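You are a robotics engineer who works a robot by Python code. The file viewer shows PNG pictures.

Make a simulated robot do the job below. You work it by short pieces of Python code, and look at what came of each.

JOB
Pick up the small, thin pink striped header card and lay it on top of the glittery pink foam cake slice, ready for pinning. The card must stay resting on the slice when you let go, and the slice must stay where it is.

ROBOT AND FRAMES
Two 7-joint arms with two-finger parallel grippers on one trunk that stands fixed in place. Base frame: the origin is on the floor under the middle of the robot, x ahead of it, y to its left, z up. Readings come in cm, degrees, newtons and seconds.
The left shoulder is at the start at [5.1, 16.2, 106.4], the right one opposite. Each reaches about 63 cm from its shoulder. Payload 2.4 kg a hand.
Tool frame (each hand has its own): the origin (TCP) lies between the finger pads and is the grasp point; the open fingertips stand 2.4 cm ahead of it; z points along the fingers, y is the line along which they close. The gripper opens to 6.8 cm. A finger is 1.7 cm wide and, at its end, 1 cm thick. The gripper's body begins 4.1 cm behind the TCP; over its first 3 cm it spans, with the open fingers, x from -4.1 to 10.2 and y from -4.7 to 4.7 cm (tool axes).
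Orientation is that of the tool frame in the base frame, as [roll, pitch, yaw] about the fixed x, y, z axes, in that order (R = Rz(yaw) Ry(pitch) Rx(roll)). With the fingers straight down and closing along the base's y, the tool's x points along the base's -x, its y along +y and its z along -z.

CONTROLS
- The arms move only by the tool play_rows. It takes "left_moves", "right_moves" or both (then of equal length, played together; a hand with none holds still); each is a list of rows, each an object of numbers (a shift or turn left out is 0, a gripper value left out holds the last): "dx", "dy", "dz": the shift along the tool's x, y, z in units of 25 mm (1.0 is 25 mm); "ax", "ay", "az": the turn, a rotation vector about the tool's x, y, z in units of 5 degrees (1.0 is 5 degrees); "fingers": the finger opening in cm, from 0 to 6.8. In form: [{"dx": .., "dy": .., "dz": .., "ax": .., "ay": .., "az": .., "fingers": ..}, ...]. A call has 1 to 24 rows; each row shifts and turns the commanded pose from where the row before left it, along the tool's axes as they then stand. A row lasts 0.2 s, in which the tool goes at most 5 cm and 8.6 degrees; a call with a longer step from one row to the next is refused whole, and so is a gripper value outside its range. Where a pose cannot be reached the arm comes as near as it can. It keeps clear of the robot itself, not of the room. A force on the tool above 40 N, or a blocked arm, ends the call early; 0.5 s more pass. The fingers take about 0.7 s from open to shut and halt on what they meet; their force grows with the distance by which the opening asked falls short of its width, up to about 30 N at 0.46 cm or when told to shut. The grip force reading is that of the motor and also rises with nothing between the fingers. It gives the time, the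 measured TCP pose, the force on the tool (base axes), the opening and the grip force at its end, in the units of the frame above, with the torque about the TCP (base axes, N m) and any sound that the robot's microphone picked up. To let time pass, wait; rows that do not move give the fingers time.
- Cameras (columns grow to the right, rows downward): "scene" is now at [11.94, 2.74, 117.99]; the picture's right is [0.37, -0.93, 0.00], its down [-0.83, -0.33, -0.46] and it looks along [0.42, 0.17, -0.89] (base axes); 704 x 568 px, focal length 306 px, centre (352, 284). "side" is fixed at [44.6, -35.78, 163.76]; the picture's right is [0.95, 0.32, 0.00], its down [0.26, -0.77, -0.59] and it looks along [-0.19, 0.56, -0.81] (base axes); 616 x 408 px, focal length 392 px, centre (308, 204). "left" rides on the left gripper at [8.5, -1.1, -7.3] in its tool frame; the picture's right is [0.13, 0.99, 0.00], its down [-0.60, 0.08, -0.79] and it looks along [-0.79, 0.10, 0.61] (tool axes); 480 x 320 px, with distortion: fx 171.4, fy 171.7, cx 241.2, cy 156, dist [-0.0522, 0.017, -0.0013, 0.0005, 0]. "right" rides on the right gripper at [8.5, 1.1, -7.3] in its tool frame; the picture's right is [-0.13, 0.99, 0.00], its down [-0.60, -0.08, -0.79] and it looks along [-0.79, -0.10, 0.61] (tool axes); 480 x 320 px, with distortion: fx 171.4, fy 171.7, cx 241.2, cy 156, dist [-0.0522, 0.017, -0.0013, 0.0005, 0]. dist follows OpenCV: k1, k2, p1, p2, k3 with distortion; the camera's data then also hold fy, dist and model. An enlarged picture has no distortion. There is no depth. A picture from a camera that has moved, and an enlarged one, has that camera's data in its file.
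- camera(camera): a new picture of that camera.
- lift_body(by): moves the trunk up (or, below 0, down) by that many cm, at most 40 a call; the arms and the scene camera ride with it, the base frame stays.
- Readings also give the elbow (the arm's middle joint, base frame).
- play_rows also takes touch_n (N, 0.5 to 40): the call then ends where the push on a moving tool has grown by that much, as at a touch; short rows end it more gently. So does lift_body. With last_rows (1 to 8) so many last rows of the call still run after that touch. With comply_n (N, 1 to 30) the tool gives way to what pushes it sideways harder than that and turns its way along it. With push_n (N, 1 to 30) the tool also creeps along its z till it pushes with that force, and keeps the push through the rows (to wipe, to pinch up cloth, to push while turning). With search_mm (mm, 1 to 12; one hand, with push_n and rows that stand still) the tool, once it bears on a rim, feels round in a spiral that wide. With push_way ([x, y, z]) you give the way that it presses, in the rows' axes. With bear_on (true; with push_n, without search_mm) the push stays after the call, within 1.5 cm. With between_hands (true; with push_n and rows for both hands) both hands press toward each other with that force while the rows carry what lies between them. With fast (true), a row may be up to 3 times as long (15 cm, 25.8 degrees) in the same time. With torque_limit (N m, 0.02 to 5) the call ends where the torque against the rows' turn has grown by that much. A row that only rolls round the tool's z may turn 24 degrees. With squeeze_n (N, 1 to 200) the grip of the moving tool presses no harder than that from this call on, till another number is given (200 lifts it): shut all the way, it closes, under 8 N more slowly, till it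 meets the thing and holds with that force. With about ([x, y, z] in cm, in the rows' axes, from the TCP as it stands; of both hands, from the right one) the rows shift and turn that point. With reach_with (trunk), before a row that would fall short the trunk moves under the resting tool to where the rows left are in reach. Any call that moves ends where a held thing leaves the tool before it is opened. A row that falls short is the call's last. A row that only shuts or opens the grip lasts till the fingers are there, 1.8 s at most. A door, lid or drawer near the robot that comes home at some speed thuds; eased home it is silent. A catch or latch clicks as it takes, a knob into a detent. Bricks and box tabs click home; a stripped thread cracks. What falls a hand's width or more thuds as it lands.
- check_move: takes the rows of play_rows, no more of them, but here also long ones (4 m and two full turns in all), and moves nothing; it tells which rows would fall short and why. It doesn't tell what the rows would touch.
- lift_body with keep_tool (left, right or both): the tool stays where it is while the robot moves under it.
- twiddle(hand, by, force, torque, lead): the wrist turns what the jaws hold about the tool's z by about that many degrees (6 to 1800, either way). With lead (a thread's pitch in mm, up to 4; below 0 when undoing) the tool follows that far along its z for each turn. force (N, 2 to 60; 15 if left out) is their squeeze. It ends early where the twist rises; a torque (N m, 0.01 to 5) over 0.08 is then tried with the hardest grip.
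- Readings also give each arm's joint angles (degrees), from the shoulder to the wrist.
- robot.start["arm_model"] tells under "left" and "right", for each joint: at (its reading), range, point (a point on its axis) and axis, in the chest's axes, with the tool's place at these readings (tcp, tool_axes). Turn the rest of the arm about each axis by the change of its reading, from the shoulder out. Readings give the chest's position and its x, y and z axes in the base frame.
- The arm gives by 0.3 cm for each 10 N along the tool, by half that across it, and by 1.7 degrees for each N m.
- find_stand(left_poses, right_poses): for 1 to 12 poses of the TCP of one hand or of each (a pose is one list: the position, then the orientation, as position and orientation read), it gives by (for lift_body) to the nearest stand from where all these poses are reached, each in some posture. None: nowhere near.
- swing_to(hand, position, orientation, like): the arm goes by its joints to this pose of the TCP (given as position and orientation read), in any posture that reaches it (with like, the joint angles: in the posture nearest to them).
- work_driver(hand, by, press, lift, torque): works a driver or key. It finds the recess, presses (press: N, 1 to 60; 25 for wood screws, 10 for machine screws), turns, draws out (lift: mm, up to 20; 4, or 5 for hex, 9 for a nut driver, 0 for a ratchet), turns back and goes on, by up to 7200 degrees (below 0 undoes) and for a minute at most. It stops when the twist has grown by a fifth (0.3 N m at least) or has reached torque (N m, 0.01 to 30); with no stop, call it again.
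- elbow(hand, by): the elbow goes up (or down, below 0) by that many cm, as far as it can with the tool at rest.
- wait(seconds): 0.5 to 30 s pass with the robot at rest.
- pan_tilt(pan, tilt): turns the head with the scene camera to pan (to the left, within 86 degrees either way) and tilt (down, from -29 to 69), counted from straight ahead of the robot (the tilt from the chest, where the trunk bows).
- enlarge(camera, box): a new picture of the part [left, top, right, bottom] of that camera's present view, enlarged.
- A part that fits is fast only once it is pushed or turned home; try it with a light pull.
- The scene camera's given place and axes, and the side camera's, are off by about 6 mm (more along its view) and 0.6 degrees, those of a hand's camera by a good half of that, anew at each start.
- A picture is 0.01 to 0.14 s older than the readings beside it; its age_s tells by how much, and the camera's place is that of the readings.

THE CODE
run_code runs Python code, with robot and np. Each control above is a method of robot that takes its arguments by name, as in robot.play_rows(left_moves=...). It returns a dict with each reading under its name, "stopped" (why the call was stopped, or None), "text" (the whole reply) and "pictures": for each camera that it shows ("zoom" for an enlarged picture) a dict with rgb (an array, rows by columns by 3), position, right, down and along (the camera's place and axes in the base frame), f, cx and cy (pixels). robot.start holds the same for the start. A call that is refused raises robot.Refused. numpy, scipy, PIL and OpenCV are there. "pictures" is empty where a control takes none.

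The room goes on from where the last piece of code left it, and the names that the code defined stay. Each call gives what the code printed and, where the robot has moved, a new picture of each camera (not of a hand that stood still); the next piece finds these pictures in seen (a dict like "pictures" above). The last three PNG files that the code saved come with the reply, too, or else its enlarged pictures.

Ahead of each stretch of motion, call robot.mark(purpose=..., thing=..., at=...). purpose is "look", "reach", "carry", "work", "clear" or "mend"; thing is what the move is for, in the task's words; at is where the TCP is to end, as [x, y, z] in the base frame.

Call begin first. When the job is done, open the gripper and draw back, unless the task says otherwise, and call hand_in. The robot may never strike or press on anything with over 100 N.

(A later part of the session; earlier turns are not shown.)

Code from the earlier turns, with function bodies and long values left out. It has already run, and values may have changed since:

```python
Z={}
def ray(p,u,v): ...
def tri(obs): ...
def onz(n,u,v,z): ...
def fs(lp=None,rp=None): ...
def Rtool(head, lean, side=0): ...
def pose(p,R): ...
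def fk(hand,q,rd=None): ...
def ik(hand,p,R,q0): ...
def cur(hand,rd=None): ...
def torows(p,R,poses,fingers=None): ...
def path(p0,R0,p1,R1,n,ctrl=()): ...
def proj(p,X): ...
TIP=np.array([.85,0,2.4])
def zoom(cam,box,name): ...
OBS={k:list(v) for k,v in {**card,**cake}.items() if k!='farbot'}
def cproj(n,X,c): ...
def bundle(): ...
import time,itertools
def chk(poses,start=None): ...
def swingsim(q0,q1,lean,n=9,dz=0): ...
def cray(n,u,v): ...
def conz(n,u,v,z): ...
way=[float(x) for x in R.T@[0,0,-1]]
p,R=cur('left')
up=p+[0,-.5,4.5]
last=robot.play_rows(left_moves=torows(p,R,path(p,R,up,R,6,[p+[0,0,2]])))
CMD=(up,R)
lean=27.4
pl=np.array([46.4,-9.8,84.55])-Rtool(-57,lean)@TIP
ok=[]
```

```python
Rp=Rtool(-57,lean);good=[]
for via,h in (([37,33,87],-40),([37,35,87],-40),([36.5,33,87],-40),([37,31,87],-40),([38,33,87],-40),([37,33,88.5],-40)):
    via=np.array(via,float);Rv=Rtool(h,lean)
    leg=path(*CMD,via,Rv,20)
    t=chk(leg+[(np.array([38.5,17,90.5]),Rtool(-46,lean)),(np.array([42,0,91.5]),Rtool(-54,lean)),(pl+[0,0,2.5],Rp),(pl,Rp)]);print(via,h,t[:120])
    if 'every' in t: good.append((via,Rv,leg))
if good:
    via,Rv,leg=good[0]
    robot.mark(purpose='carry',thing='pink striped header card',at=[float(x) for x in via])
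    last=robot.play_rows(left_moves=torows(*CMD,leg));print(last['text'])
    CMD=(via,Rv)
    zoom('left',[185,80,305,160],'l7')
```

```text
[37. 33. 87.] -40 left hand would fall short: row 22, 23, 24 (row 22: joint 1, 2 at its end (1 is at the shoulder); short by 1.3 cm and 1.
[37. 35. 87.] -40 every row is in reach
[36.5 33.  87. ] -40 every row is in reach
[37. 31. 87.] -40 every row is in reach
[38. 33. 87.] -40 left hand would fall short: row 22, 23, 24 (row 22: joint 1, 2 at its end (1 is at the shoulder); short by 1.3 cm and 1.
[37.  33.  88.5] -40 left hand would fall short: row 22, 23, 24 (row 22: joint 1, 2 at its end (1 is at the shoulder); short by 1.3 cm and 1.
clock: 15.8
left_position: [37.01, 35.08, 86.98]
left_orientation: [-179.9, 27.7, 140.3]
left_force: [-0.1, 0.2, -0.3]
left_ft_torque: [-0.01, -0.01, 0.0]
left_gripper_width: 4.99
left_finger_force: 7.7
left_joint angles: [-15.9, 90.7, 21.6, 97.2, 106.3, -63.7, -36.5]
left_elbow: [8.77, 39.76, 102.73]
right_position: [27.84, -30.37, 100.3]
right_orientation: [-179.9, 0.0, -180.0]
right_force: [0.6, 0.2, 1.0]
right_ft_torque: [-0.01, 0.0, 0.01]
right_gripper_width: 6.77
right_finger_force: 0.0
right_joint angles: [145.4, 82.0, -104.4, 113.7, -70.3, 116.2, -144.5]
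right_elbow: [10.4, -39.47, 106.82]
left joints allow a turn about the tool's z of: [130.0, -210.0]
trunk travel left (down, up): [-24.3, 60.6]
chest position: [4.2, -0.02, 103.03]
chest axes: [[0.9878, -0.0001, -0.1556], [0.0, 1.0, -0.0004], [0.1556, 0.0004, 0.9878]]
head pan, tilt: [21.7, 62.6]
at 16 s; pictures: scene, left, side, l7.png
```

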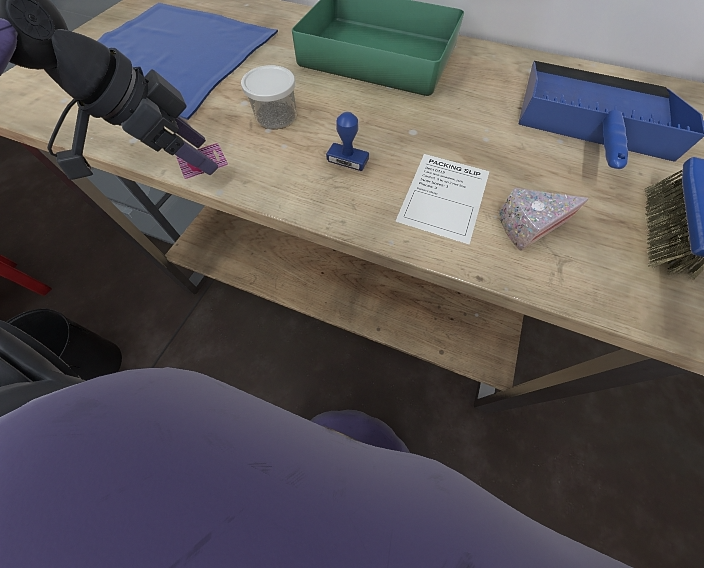

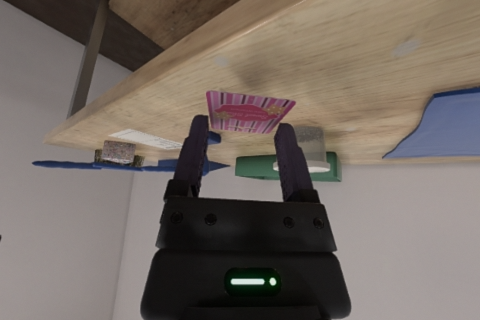

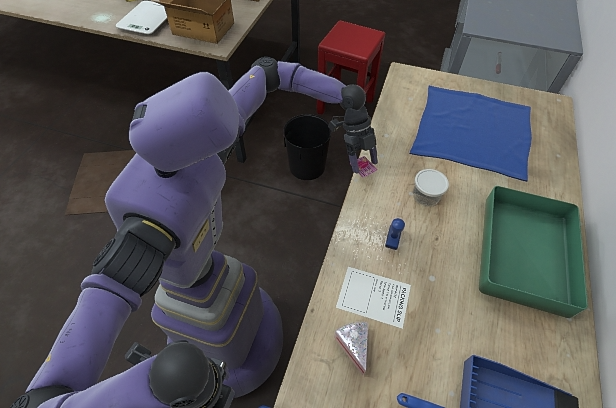

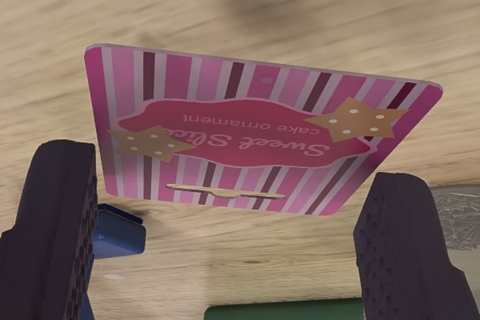

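```python
hov=pl+[0,0,2.5]
for c1 in ([37,20,87],[37,20,89],[37,20,91],[39,20,87],[39,20,89],[36,20,87],[40,20,91]):
    leg=path(*CMD,hov,Rp,20,[c1,[41.5,-2,93]])
    print(c1,chk(leg+[(pl-[0,0,.5],Rp)])[:130])
```

```text
[37, 20, 87] left hand would fall short: row 13, 14, 15, 16, 17, 18, 19, 21 (row 13: joint 1, 2 at its end (1 is at the shoulder); short by 2.0
[37, 20, 89] left hand would fall short: row 13, 14, 15, 16, 17, 18, 19, 21 (row 13: joint 1, 2 at its end (1 is at the shoulder); short by 1.9
[37, 20, 91] left hand would fall short: row 13, 14, 15, 16, 17, 18, 19, 21 (row 13: joint 1, 2 at its end (1 is at the shoulder); short by 1.9
[39, 20, 87] left hand would fall short: row 13, 14, 15, 16, 17, 18, 19, 21 (row 13: joint 1, 2 at its end (1 is at the shoulder); short by 2.1
[39, 20, 89] left hand would fall short: row 13, 14, 15, 16, 17, 18, 19, 21 (row 13: joint 1, 2 at its end (1 is at the shoulder); short by 2.1
[36, 20, 87] left hand would fall short: row 13, 14, 15, 16, 17, 18, 19, 21 (row 13: joint 1, 2 at its end (1 is at the shoulder); short by 1.8
[40, 20, 91] left hand would fall short: row 13, 14, 15, 16, 17, 18, 19, 21 (row 13: joint 1, 2 at its end (1 is at the shoulder); short by 2.2
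at 16 s; pictures: scene, side
```

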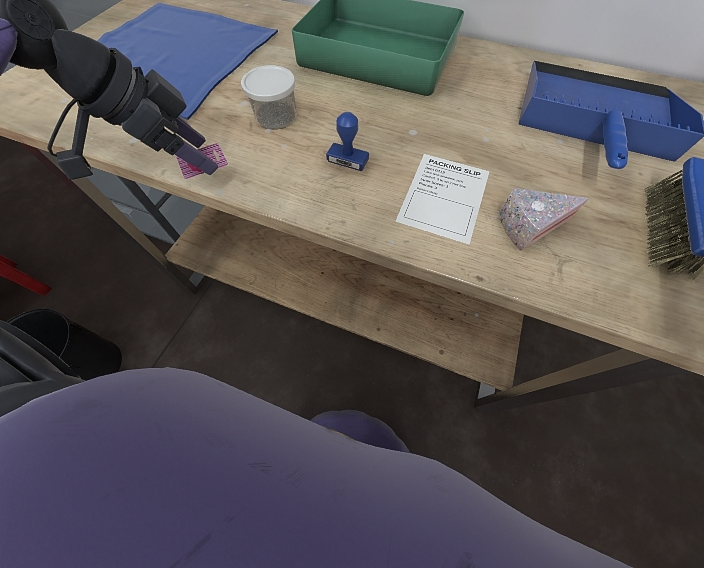

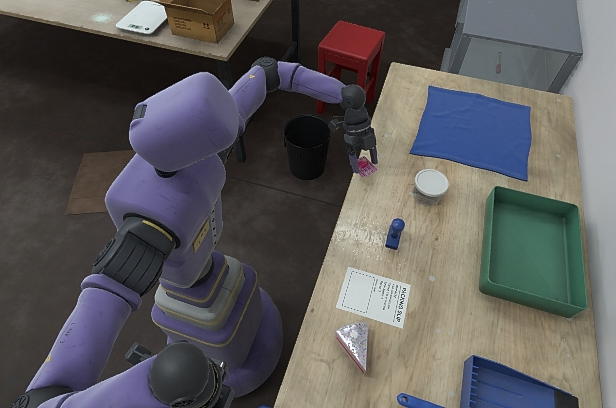

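```python
q0=np.array(last['left_joint angles']);off=cur('left')[0]-fk('left',q0)[0];print(off)
for tgt,h2 in(([38,26,90],-43),([39,19,91],-45),([41,8,93],-50)):
  for like in ([20,70,-10,110,95,-75,-30],[50,55,-35,110,80,-80,-20],[70,60,-60,110,85,-70,-20]):
    q1,e=ik('left',np.array(tgt)-off,Rtool(h2,lean),np.array(like,float))
    S=swingsim(q0,q1,lean)
    print(tgt,q1,'x',S[:,0].round(1),'z',S[:,2].round(1),'tilt',S[:,3].max().round(1),'elbow',fk('left',q1)[2][3].round(0))
```

```text
[ 0.35  0.4  -0.16]
[38, 26, 90] [ 40.83  68.43 -14.25 111.29  86.15 -87.79 -13.97] x [37.4 36.9 36.6 36.5 36.6 36.9 37.3 37.8 38.4] z [84.3 84.4 84.4 84.5 84.7 85.1 85.6 86.4 87.3] tilt 3.1 elbow [13. 38. 96.]
[38, 26, 90] [ 48.15  74.7  -26.28 111.29  90.52 -80.65 -13.76] x [37.4 37.  36.9 36.8 37.  37.2 37.5 37.9 38.4] z [84.3 84.4 84.6 84.7 85.  85.3 85.8 86.5 87.3] tilt 2.8 elbow [12. 39. 99.]
[38, 26, 90] [ 71.99  80.66 -55.49 111.29  95.7  -72.4  -14.22] x [37.4 37.2 37.1 37.2 37.4 37.6 37.9 38.1 38.4] z [84.3 84.5 84.6 84.8 85.1 85.5 86.  86.6 87.3] tilt 2.9 elbow [ 12.  39. 101.]
[39, 19, 91] [ 53.68  54.65 -23.55 116.03  78.27 -96.23  -1.77] x [37.4 36.5 36.1 36.1 36.5 37.1 37.9 38.6 39.3] z [84.3 83.9 83.6 83.4 83.5 84.1 85.1 86.5 88.3] tilt 7.2 elbow [18. 35. 94.]
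[39, 19, 91] [ 58.43  59.6  -31.46 116.03  81.63 -90.36  -0.72] x [37.4 36.7 36.4 36.5 36.8 37.4 38.1 38.8 39.3] z [84.3 84.  83.7 83.6 83.8 84.4 85.4 86.7 88.3] tilt 7.1 elbow [17. 36. 96.]
[39, 19, 91] [ 76.27  67.97 -55.58 116.03  88.29 -78.2    0.35] x [37.4 37.  36.9 37.2 37.6 38.1 38.6 39.  39.3] z [84.3 84.1 84.  84.  84.3 85.  85.9 87.  88.3] tilt 7.2 elbow [ 16.  37. 100.]
[41, 8, 93] [  68.61   31.69  -36.53  110.53   68.93 -103.69    8.21] x [37.4 36.2 36.  36.5 37.6 38.9 40.1 41.  41.3] z [84.3 82.9 81.7 81.  81.1 82.2 84.2 87.  90.3] tilt 14.9 elbow [25. 27. 94.]
[41, 8, 93] [ 72.58  35.69 -42.73 110.53  72.75 -98.44  10.07] x [37.4 36.4 36.3 36.9 38.  39.2 40.3 41.  41.3] z [84.3 83.1 81.9 81.3 81.6 82.7 84.7 87.3 90.3] tilt 15.3 elbow [25. 28. 96.]
[41, 8, 93] [ 85.73  43.66 -61.1  110.53  81.47 -85.02  13.14] x [37.4 36.8 37.  37.9 39.  40.1 40.9 41.2 41.3] z [84.3 83.3 82.4 82.1 82.6 83.9 85.8 88.  90.3] tilt 16.4 elbow [ 24.  31. 100.]
at 16 s; pictures: none, as the robot has not moved
```

```python
robot.mark(purpose='carry',thing='pink striped header card',at=[float(x) for x in hov])
t1=np.array([38,25,90.]);R1=Rtool(-43,lean)
last=robot.swing_to(hand='left',position=[float(x) for x in t1],orientation=[float(x) for x in pose(t1,R1)[3:]],like=[50,71,-26,112,89,-83,-12]);print(last['text'])
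CMD=(t1,R1)
leg=path(*CMD,hov,Rp,16,[[39.5,12,92.5],[42.5,-3,92.5]])
t=chk(leg+[(pl-[0,0,.5],Rp)]);print(t)
if 'every' in t and last['stopped'] is None and last['left_gripper_width']>4.7:
    last=robot.play_rows(left_moves=torows(*CMD,leg));print(last['text'])
    CMD=(hov,Rp);print(pose(*CMD))
    zoom('left',[160,25,332,140],'l8')
    zoom('scene',[470,150,610,262],'sc8')
    zoom('side',[305,295,415,380],'sd8')
```

```text
clock: 18.7
left_position: [37.98, 25.03, 90.14]
left_orientation: [-179.6, 27.5, 137.0]
left_force: [0.7, 0.6, -1.1]
left_ft_torque: [0.03, -0.01, -0.02]
left_gripper_width: 4.99
left_finger_force: 8.3
left_joint angles: [47.2, 72.5, -24.2, 112.4, 89.0, -82.4, -12.1]
left_elbow: [12.71, 38.71, 97.75]
right_position: [27.85, -30.41, 100.29]
right_orientation: [-179.9, 0.0, -180.0]
right_force: [-1.1, 1.1, 0.3]
right_ft_torque: [0.0, -0.01, 0.0]
right_gripper_width: 6.77
right_finger_force: 0.0
right_joint angles: [147.9, 82.0, -107.3, 113.8, -70.2, 115.7, -144.6]
right_elbow: [10.0, -39.54, 106.49]
trunk travel left (down, up): [-24.3, 60.6]
chest position: [4.14, -0.08, 102.97]
chest axes: [[0.9878, 0.0, -0.1554], [0.0, 1.0, 0.0], [0.1554, 0.0, 0.9878]]
head pan, tilt: [21.7, 62.6]
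every row is in reach
clock: 22.7
left_position: [46.2, -9.38, 89.64]
left_orientation: [-179.9, 27.5, 122.9]
left_force: [0.4, 0.4, 0.5]
left_ft_torque: [0.03, 0.03, 0.0]
left_gripper_width: 4.99
left_finger_force: 8.3
left_joint angles: [81.1, -0.1, -56.5, 70.9, 58.9, -85.8, 2.1]
left_elbow: [28.96, 13.97, 97.04]
right_position: [27.89, -30.51, 100.3]
right_orientation: [-180.0, 0.0, -180.0]
right_force: [0.1, -0.6, 0.0]
right_ft_torque: [-0.04, 0.03, 0.03]
right_gripper_width: 6.77
right_finger_force: 0.1
right_joint angles: [148.1, 81.9, -107.1, 114.2, -69.9, 115.8, -144.2]
right_elbow: [10.0, -39.54, 106.49]
left joints allow a turn about the tool's z of: [180.0, -190.0]
trunk travel left (down, up): [-24.3, 60.6]
chest position: [4.39, -0.26, 103.11]
chest axes: [[0.9877, 0.0003, -0.1564], [0.0, 1.0, 0.0022], [0.1564, -0.0022, 0.9877]]
head pan, tilt: [21.7, 62.6]
[np.float64(46.20946543736024), np.float64(-9.506602502595294), np.float64(89.57192674139364), np.float64(-179.99999999999997), np.float64(27.400000000000002), np.float64(123.00000000000001)]
at 23 s; pictures: scene, left, side, l8.png, sc8.png, sd8.png
```

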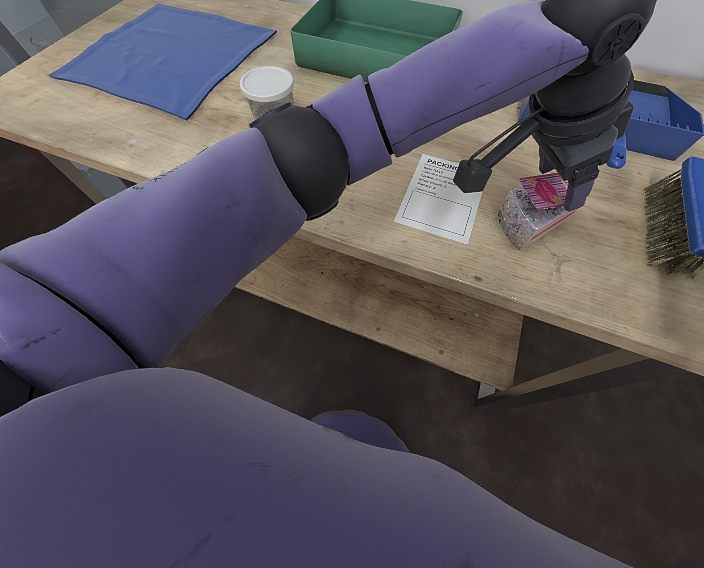

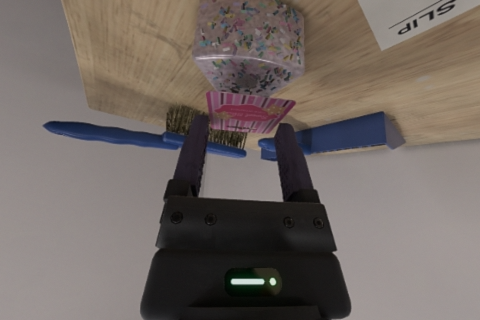

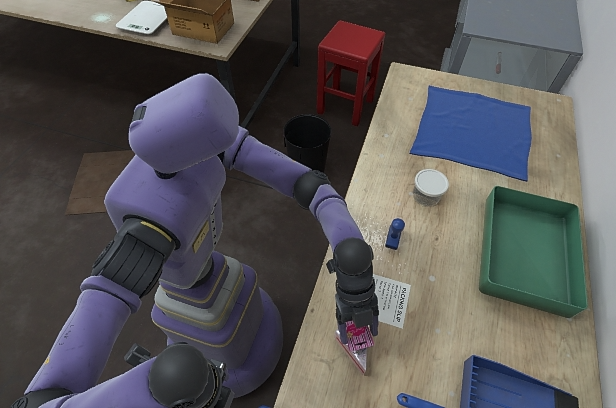

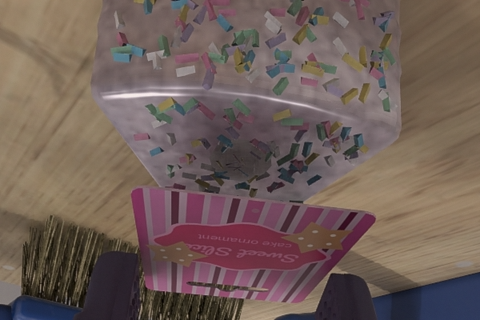

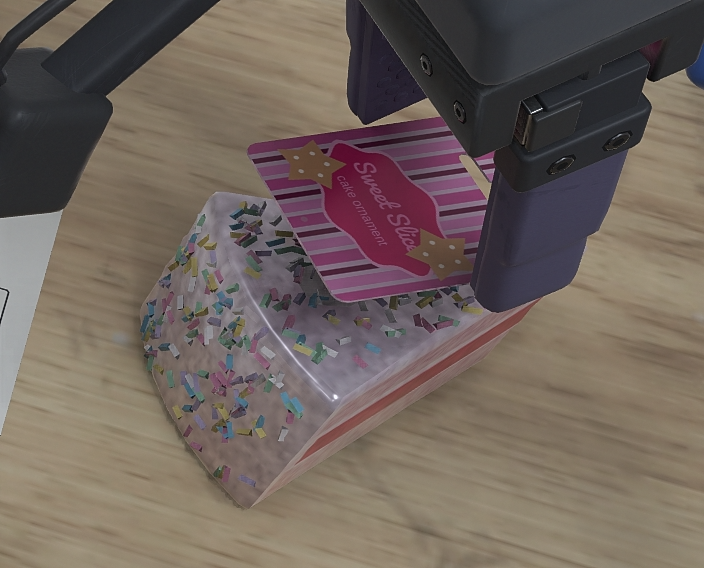

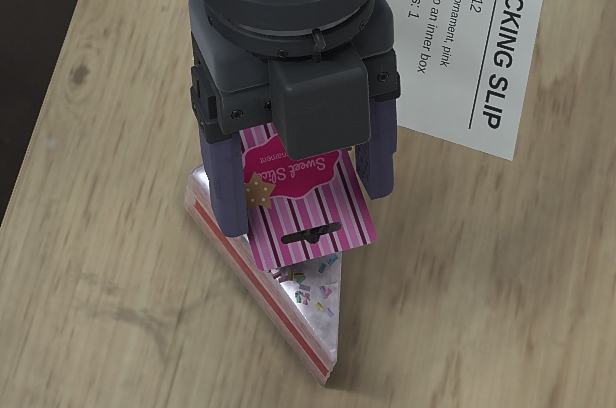

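```python
OBS['near']+=[('l8',90,93),('sc8',338,402),('sd8',189,172)];OBS['far']+=[('l8',401,137),('sc8',218,191)];OBS['tip']+=[('sd8',334,367)];OBS['nearbot']+=[('sc8',249,509)]
OBS['sticker']+=[('l8',245,160)]
OBS['hBL']=[('sc8',245,145),('l8',380,214)];OBS['hBR']=[('sc8',337,303),('l8',130,187)];OBS['hTL']=[('sd8',378,242),('l8',302,303)];OBS['hTR']=[('sd8',258,271),('l8',146,289)]
CAL,G,PT,sd=bundle()
for (k,v),s in zip(PT.items(),sd): print(k,v,s)
hc=np.mean([PT[k] for k in('hBL','hBR','hTL','hTR')],0);p,R=cur('left');print('held centre',hc,'tip',p+R@TIP)
ax=(PT['near']+PT['far'])/2-PT['tip'];ax[2]=0;ax/=np.linalg.norm(ax);print('axis',np.degrees(np.arctan2(-ax[1],-ax[0])),'target',PT['tip']+6.35*ax)
zoom('left',[205,50,289,106],'l8b')
zoom('right',[315,100,405,160],'r8')
```

```text
rms 0.5898805781590407
TL [37.59 59.75 79.91] [0.04 0.1  0.07]
TR [42.4  58.25 79.91] [0.05 0.1  0.07]
BR [40.55 52.49 79.91] [0.04 0.08 0.07]
BL [35.76 54.01 79.91] [0.03 0.08 0.07]
hole [39.74 58.2  79.91] [0.04 0.1  0.07]
tip [ 50.13 -15.03  84.32] [0.08 0.1  0.1 ]
near [42.47 -9.62 84.47] [0.06 0.08 0.09]
far [48.28 -5.86 84.53] [0.09 0.07 0.09]
sticker [46.23 -9.06 84.54] [0.08 0.08 0.09]
nearbot [42.52 -9.68 79.87] [0.07 0.08 0.09]
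hBL [47.03 -5.57 87.05] [0.21 0.11 0.16]
hBR [42.86 -8.23 87.05] [0.09 0.1  0.1 ]
hTL [ 50.46 -10.68  86.99] [0.09 0.09 0.08]
hTR [ 46.17 -13.35  87.05] [0.07 0.1  0.08]
held centre [46.63 -9.46 87.04] tip [46.39 -9.68 87.12]
axis -56.8751834053895 target [46.66 -9.71 84.32]
at 23 s; pictures: l8b.png, r8.png
```

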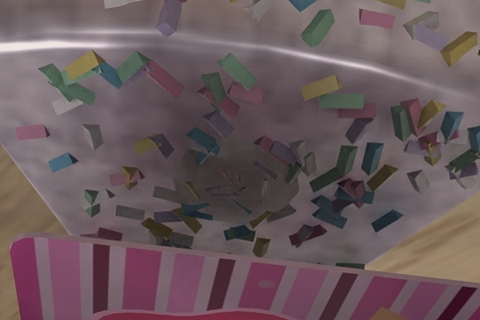

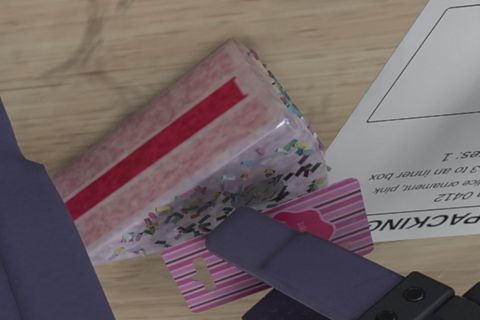

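```python
tg=CMD[0]+[0.03,-0.22,-2.42]
poses=path(*CMD,tg+[0,0,.3],Rp,5)+[(tg+[0,0,.3-.06*i],Rp) for i in range(1,6)]
robot.mark(purpose='carry',thing='pink striped header card',at=[float(x) for x in tg])
last=robot.play_rows(left_moves=torows(*CMD,poses),touch_n=1.5);print(last['text'])
CMD=(tg,Rp) if last['stopped'] is None else cur('left')
p,R=cur('left');print('tip',p+R@TIP)
zoom('left',[178,72,316,164],'l9')
zoom('scene',[480,165,600,261],'sc9')
zoom('right',[315,100,405,160],'r9')
```

```text
clock: 25.2
left_position: [46.17, -9.61, 87.24]
left_orientation: [-179.9, 27.4, 123.0]
left_force: [0.4, 0.1, -0.6]
left_ft_torque: [0.01, 0.03, 0.03]
left_gripper_width: 4.99
left_finger_force: 8.4
left_joint angles: [78.2, -0.2, -57.9, 70.3, 57.1, -82.9, 1.3]
left_elbow: [28.43, 13.68, 95.82]
right_position: [27.89, -30.51, 100.3]
right_orientation: [-180.0, 0.0, -180.0]
right_force: [0.1, 0.3, -0.3]
right_ft_torque: [-0.04, -0.03, 0.0]
right_gripper_width: 6.77
right_finger_force: 0.0
right_joint angles: [148.1, 81.9, -107.1, 114.2, -69.9, 115.8, -144.2]
right_elbow: [10.0, -39.54, 106.49]
left joints allow a turn about the tool's z of: [180.0, -190.0]
trunk travel left (down, up): [-24.4, 60.6]
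chest position: [4.39, -0.26, 103.11]
chest axes: [[0.9877, 0.0004, -0.1564], [0.0, 1.0, 0.0023], [0.1564, -0.0022, 0.9877]]
head pan, tilt: [21.7, 62.6]
stopped in row 10 (left hand): the force on the tool changed by as much as was asked; the commanded pose now lies on the row's line, as far along as the tool got
tip [46.36 -9.91 84.72]
at 25 s; pictures: scene, left, side, l9.png, sc9.png, r9.png
```

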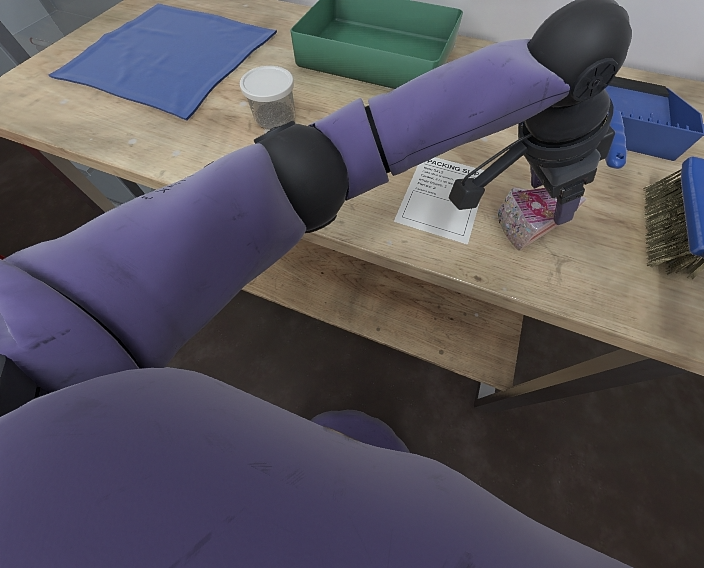

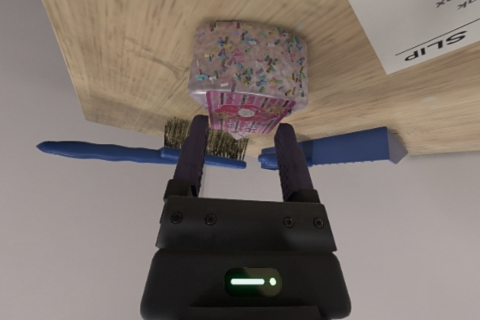

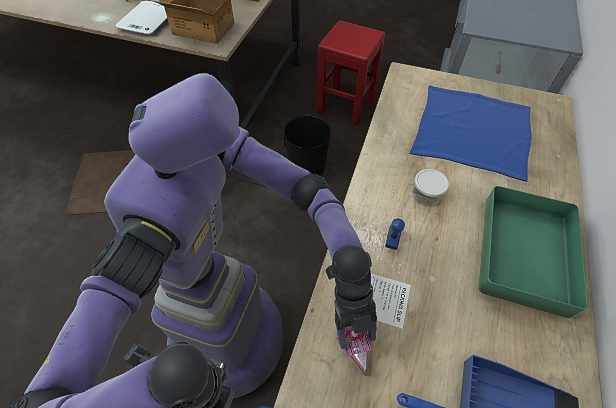

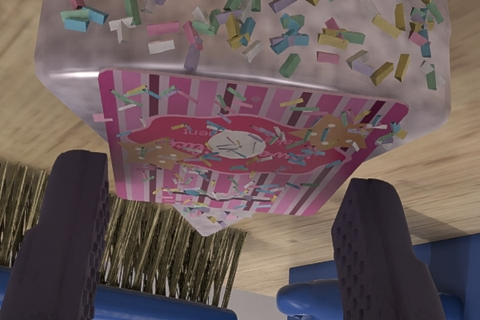

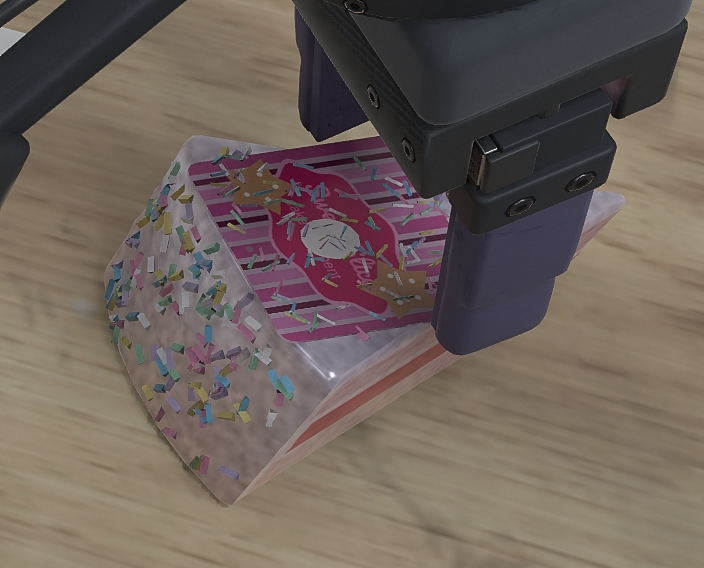

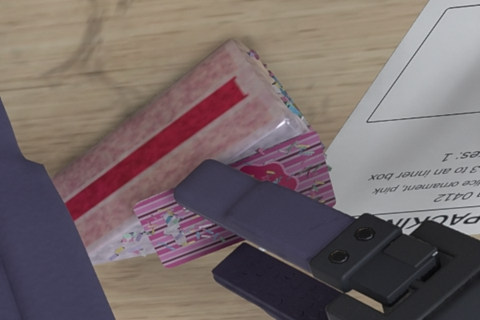

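```python
p,R=cur('left');end=p+[-4,5,10]
robot.mark(purpose='clear',thing='pink striped header card',at=[float(x) for x in end])
rows=[{'fingers':6.4},{'fingers':6.4}]+torows(p,R,path(p,R,end,R,8,[p+[0,0,5]]),6.8)
last=robot.play_rows(left_moves=rows);print(last['text'])
zoom('scene',[480,165,600,261],'sc10')
zoom('side',[310,315,400,380],'sd10')
zoom('right',[315,100,405,160],'r10')
```

```text
clock: 27.8
left_position: [42.04, -4.64, 97.27]
left_orientation: [-179.9, 27.3, 122.9]
left_force: [1.0, 0.1, 0.0]
left_ft_torque: [-0.03, -0.02, 0.0]
left_gripper_width: 6.77
left_finger_force: 0.1
left_joint angles: [85.6, 8.7, -48.2, 90.4, 67.0, -101.7, 11.0]
left_elbow: [29.54, 18.09, 98.83]
right_position: [27.89, -30.51, 100.29]
right_orientation: [-180.0, 0.0, -180.0]
right_force: [-0.6, -0.5, 0.2]
right_ft_torque: [0.02, -0.01, 0.01]
right_gripper_width: 6.77
right_finger_force: 0.1
right_joint angles: [148.0, 82.0, -107.2, 114.1, -70.0, 115.8, -144.3]
right_elbow: [10.0, -39.54, 106.49]
left joints allow a turn about the tool's z of: [180.0, -170.0]
trunk travel left (down, up): [-24.4, 60.6]
chest position: [4.37, -0.23, 103.11]
chest axes: [[0.9877, 0.0003, -0.1563], [0.0, 1.0, 0.0019], [0.1563, -0.0019, 0.9877]]
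head pan, tilt: [21.7, 62.6]
at 28 s; pictures: scene, left, side, sc10.png, sd10.png, r10.png
```

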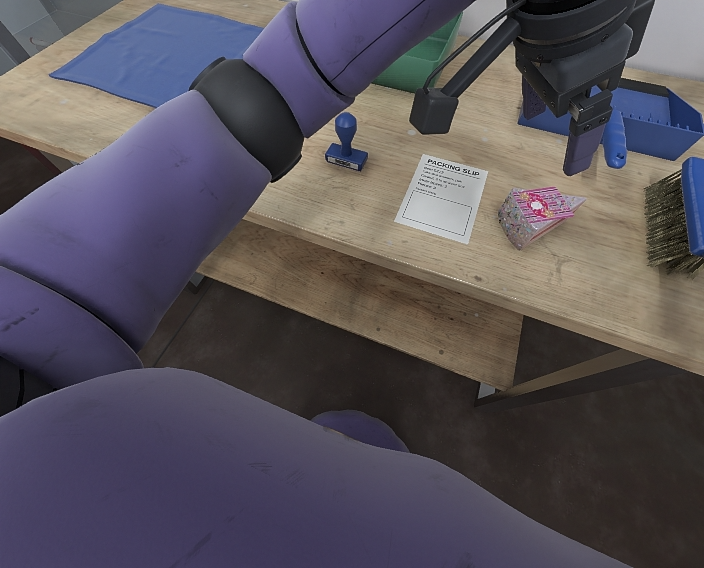

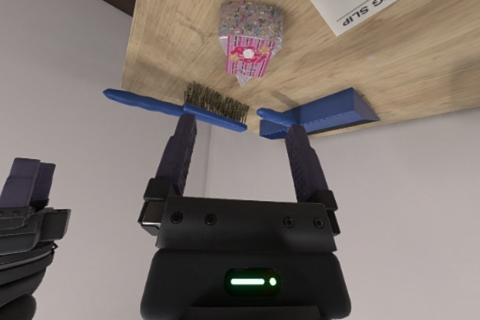

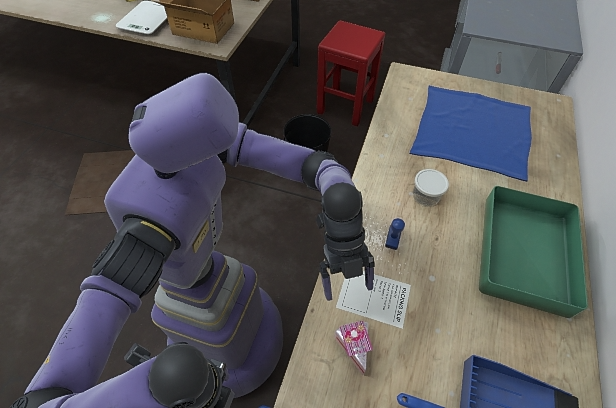

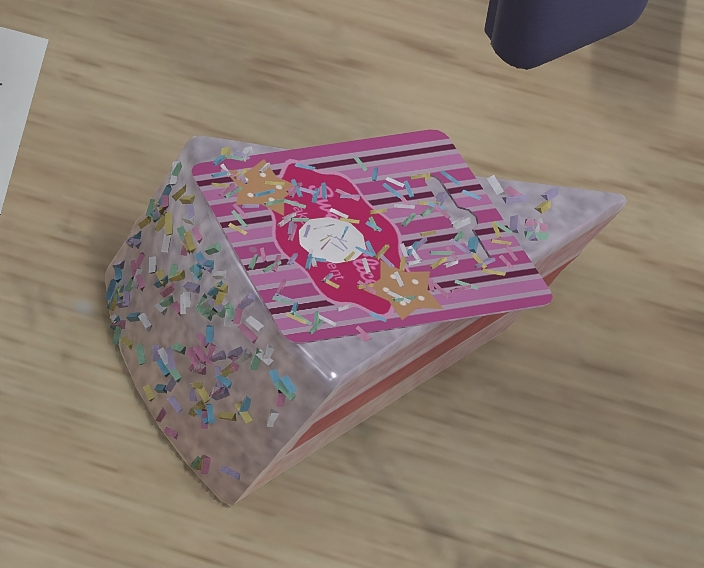

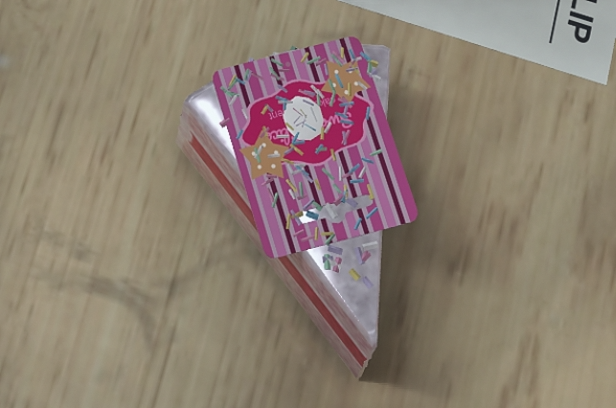

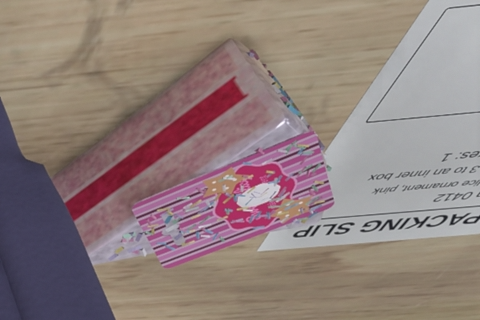

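Request:
hand_in()

```text
Handed in.
```

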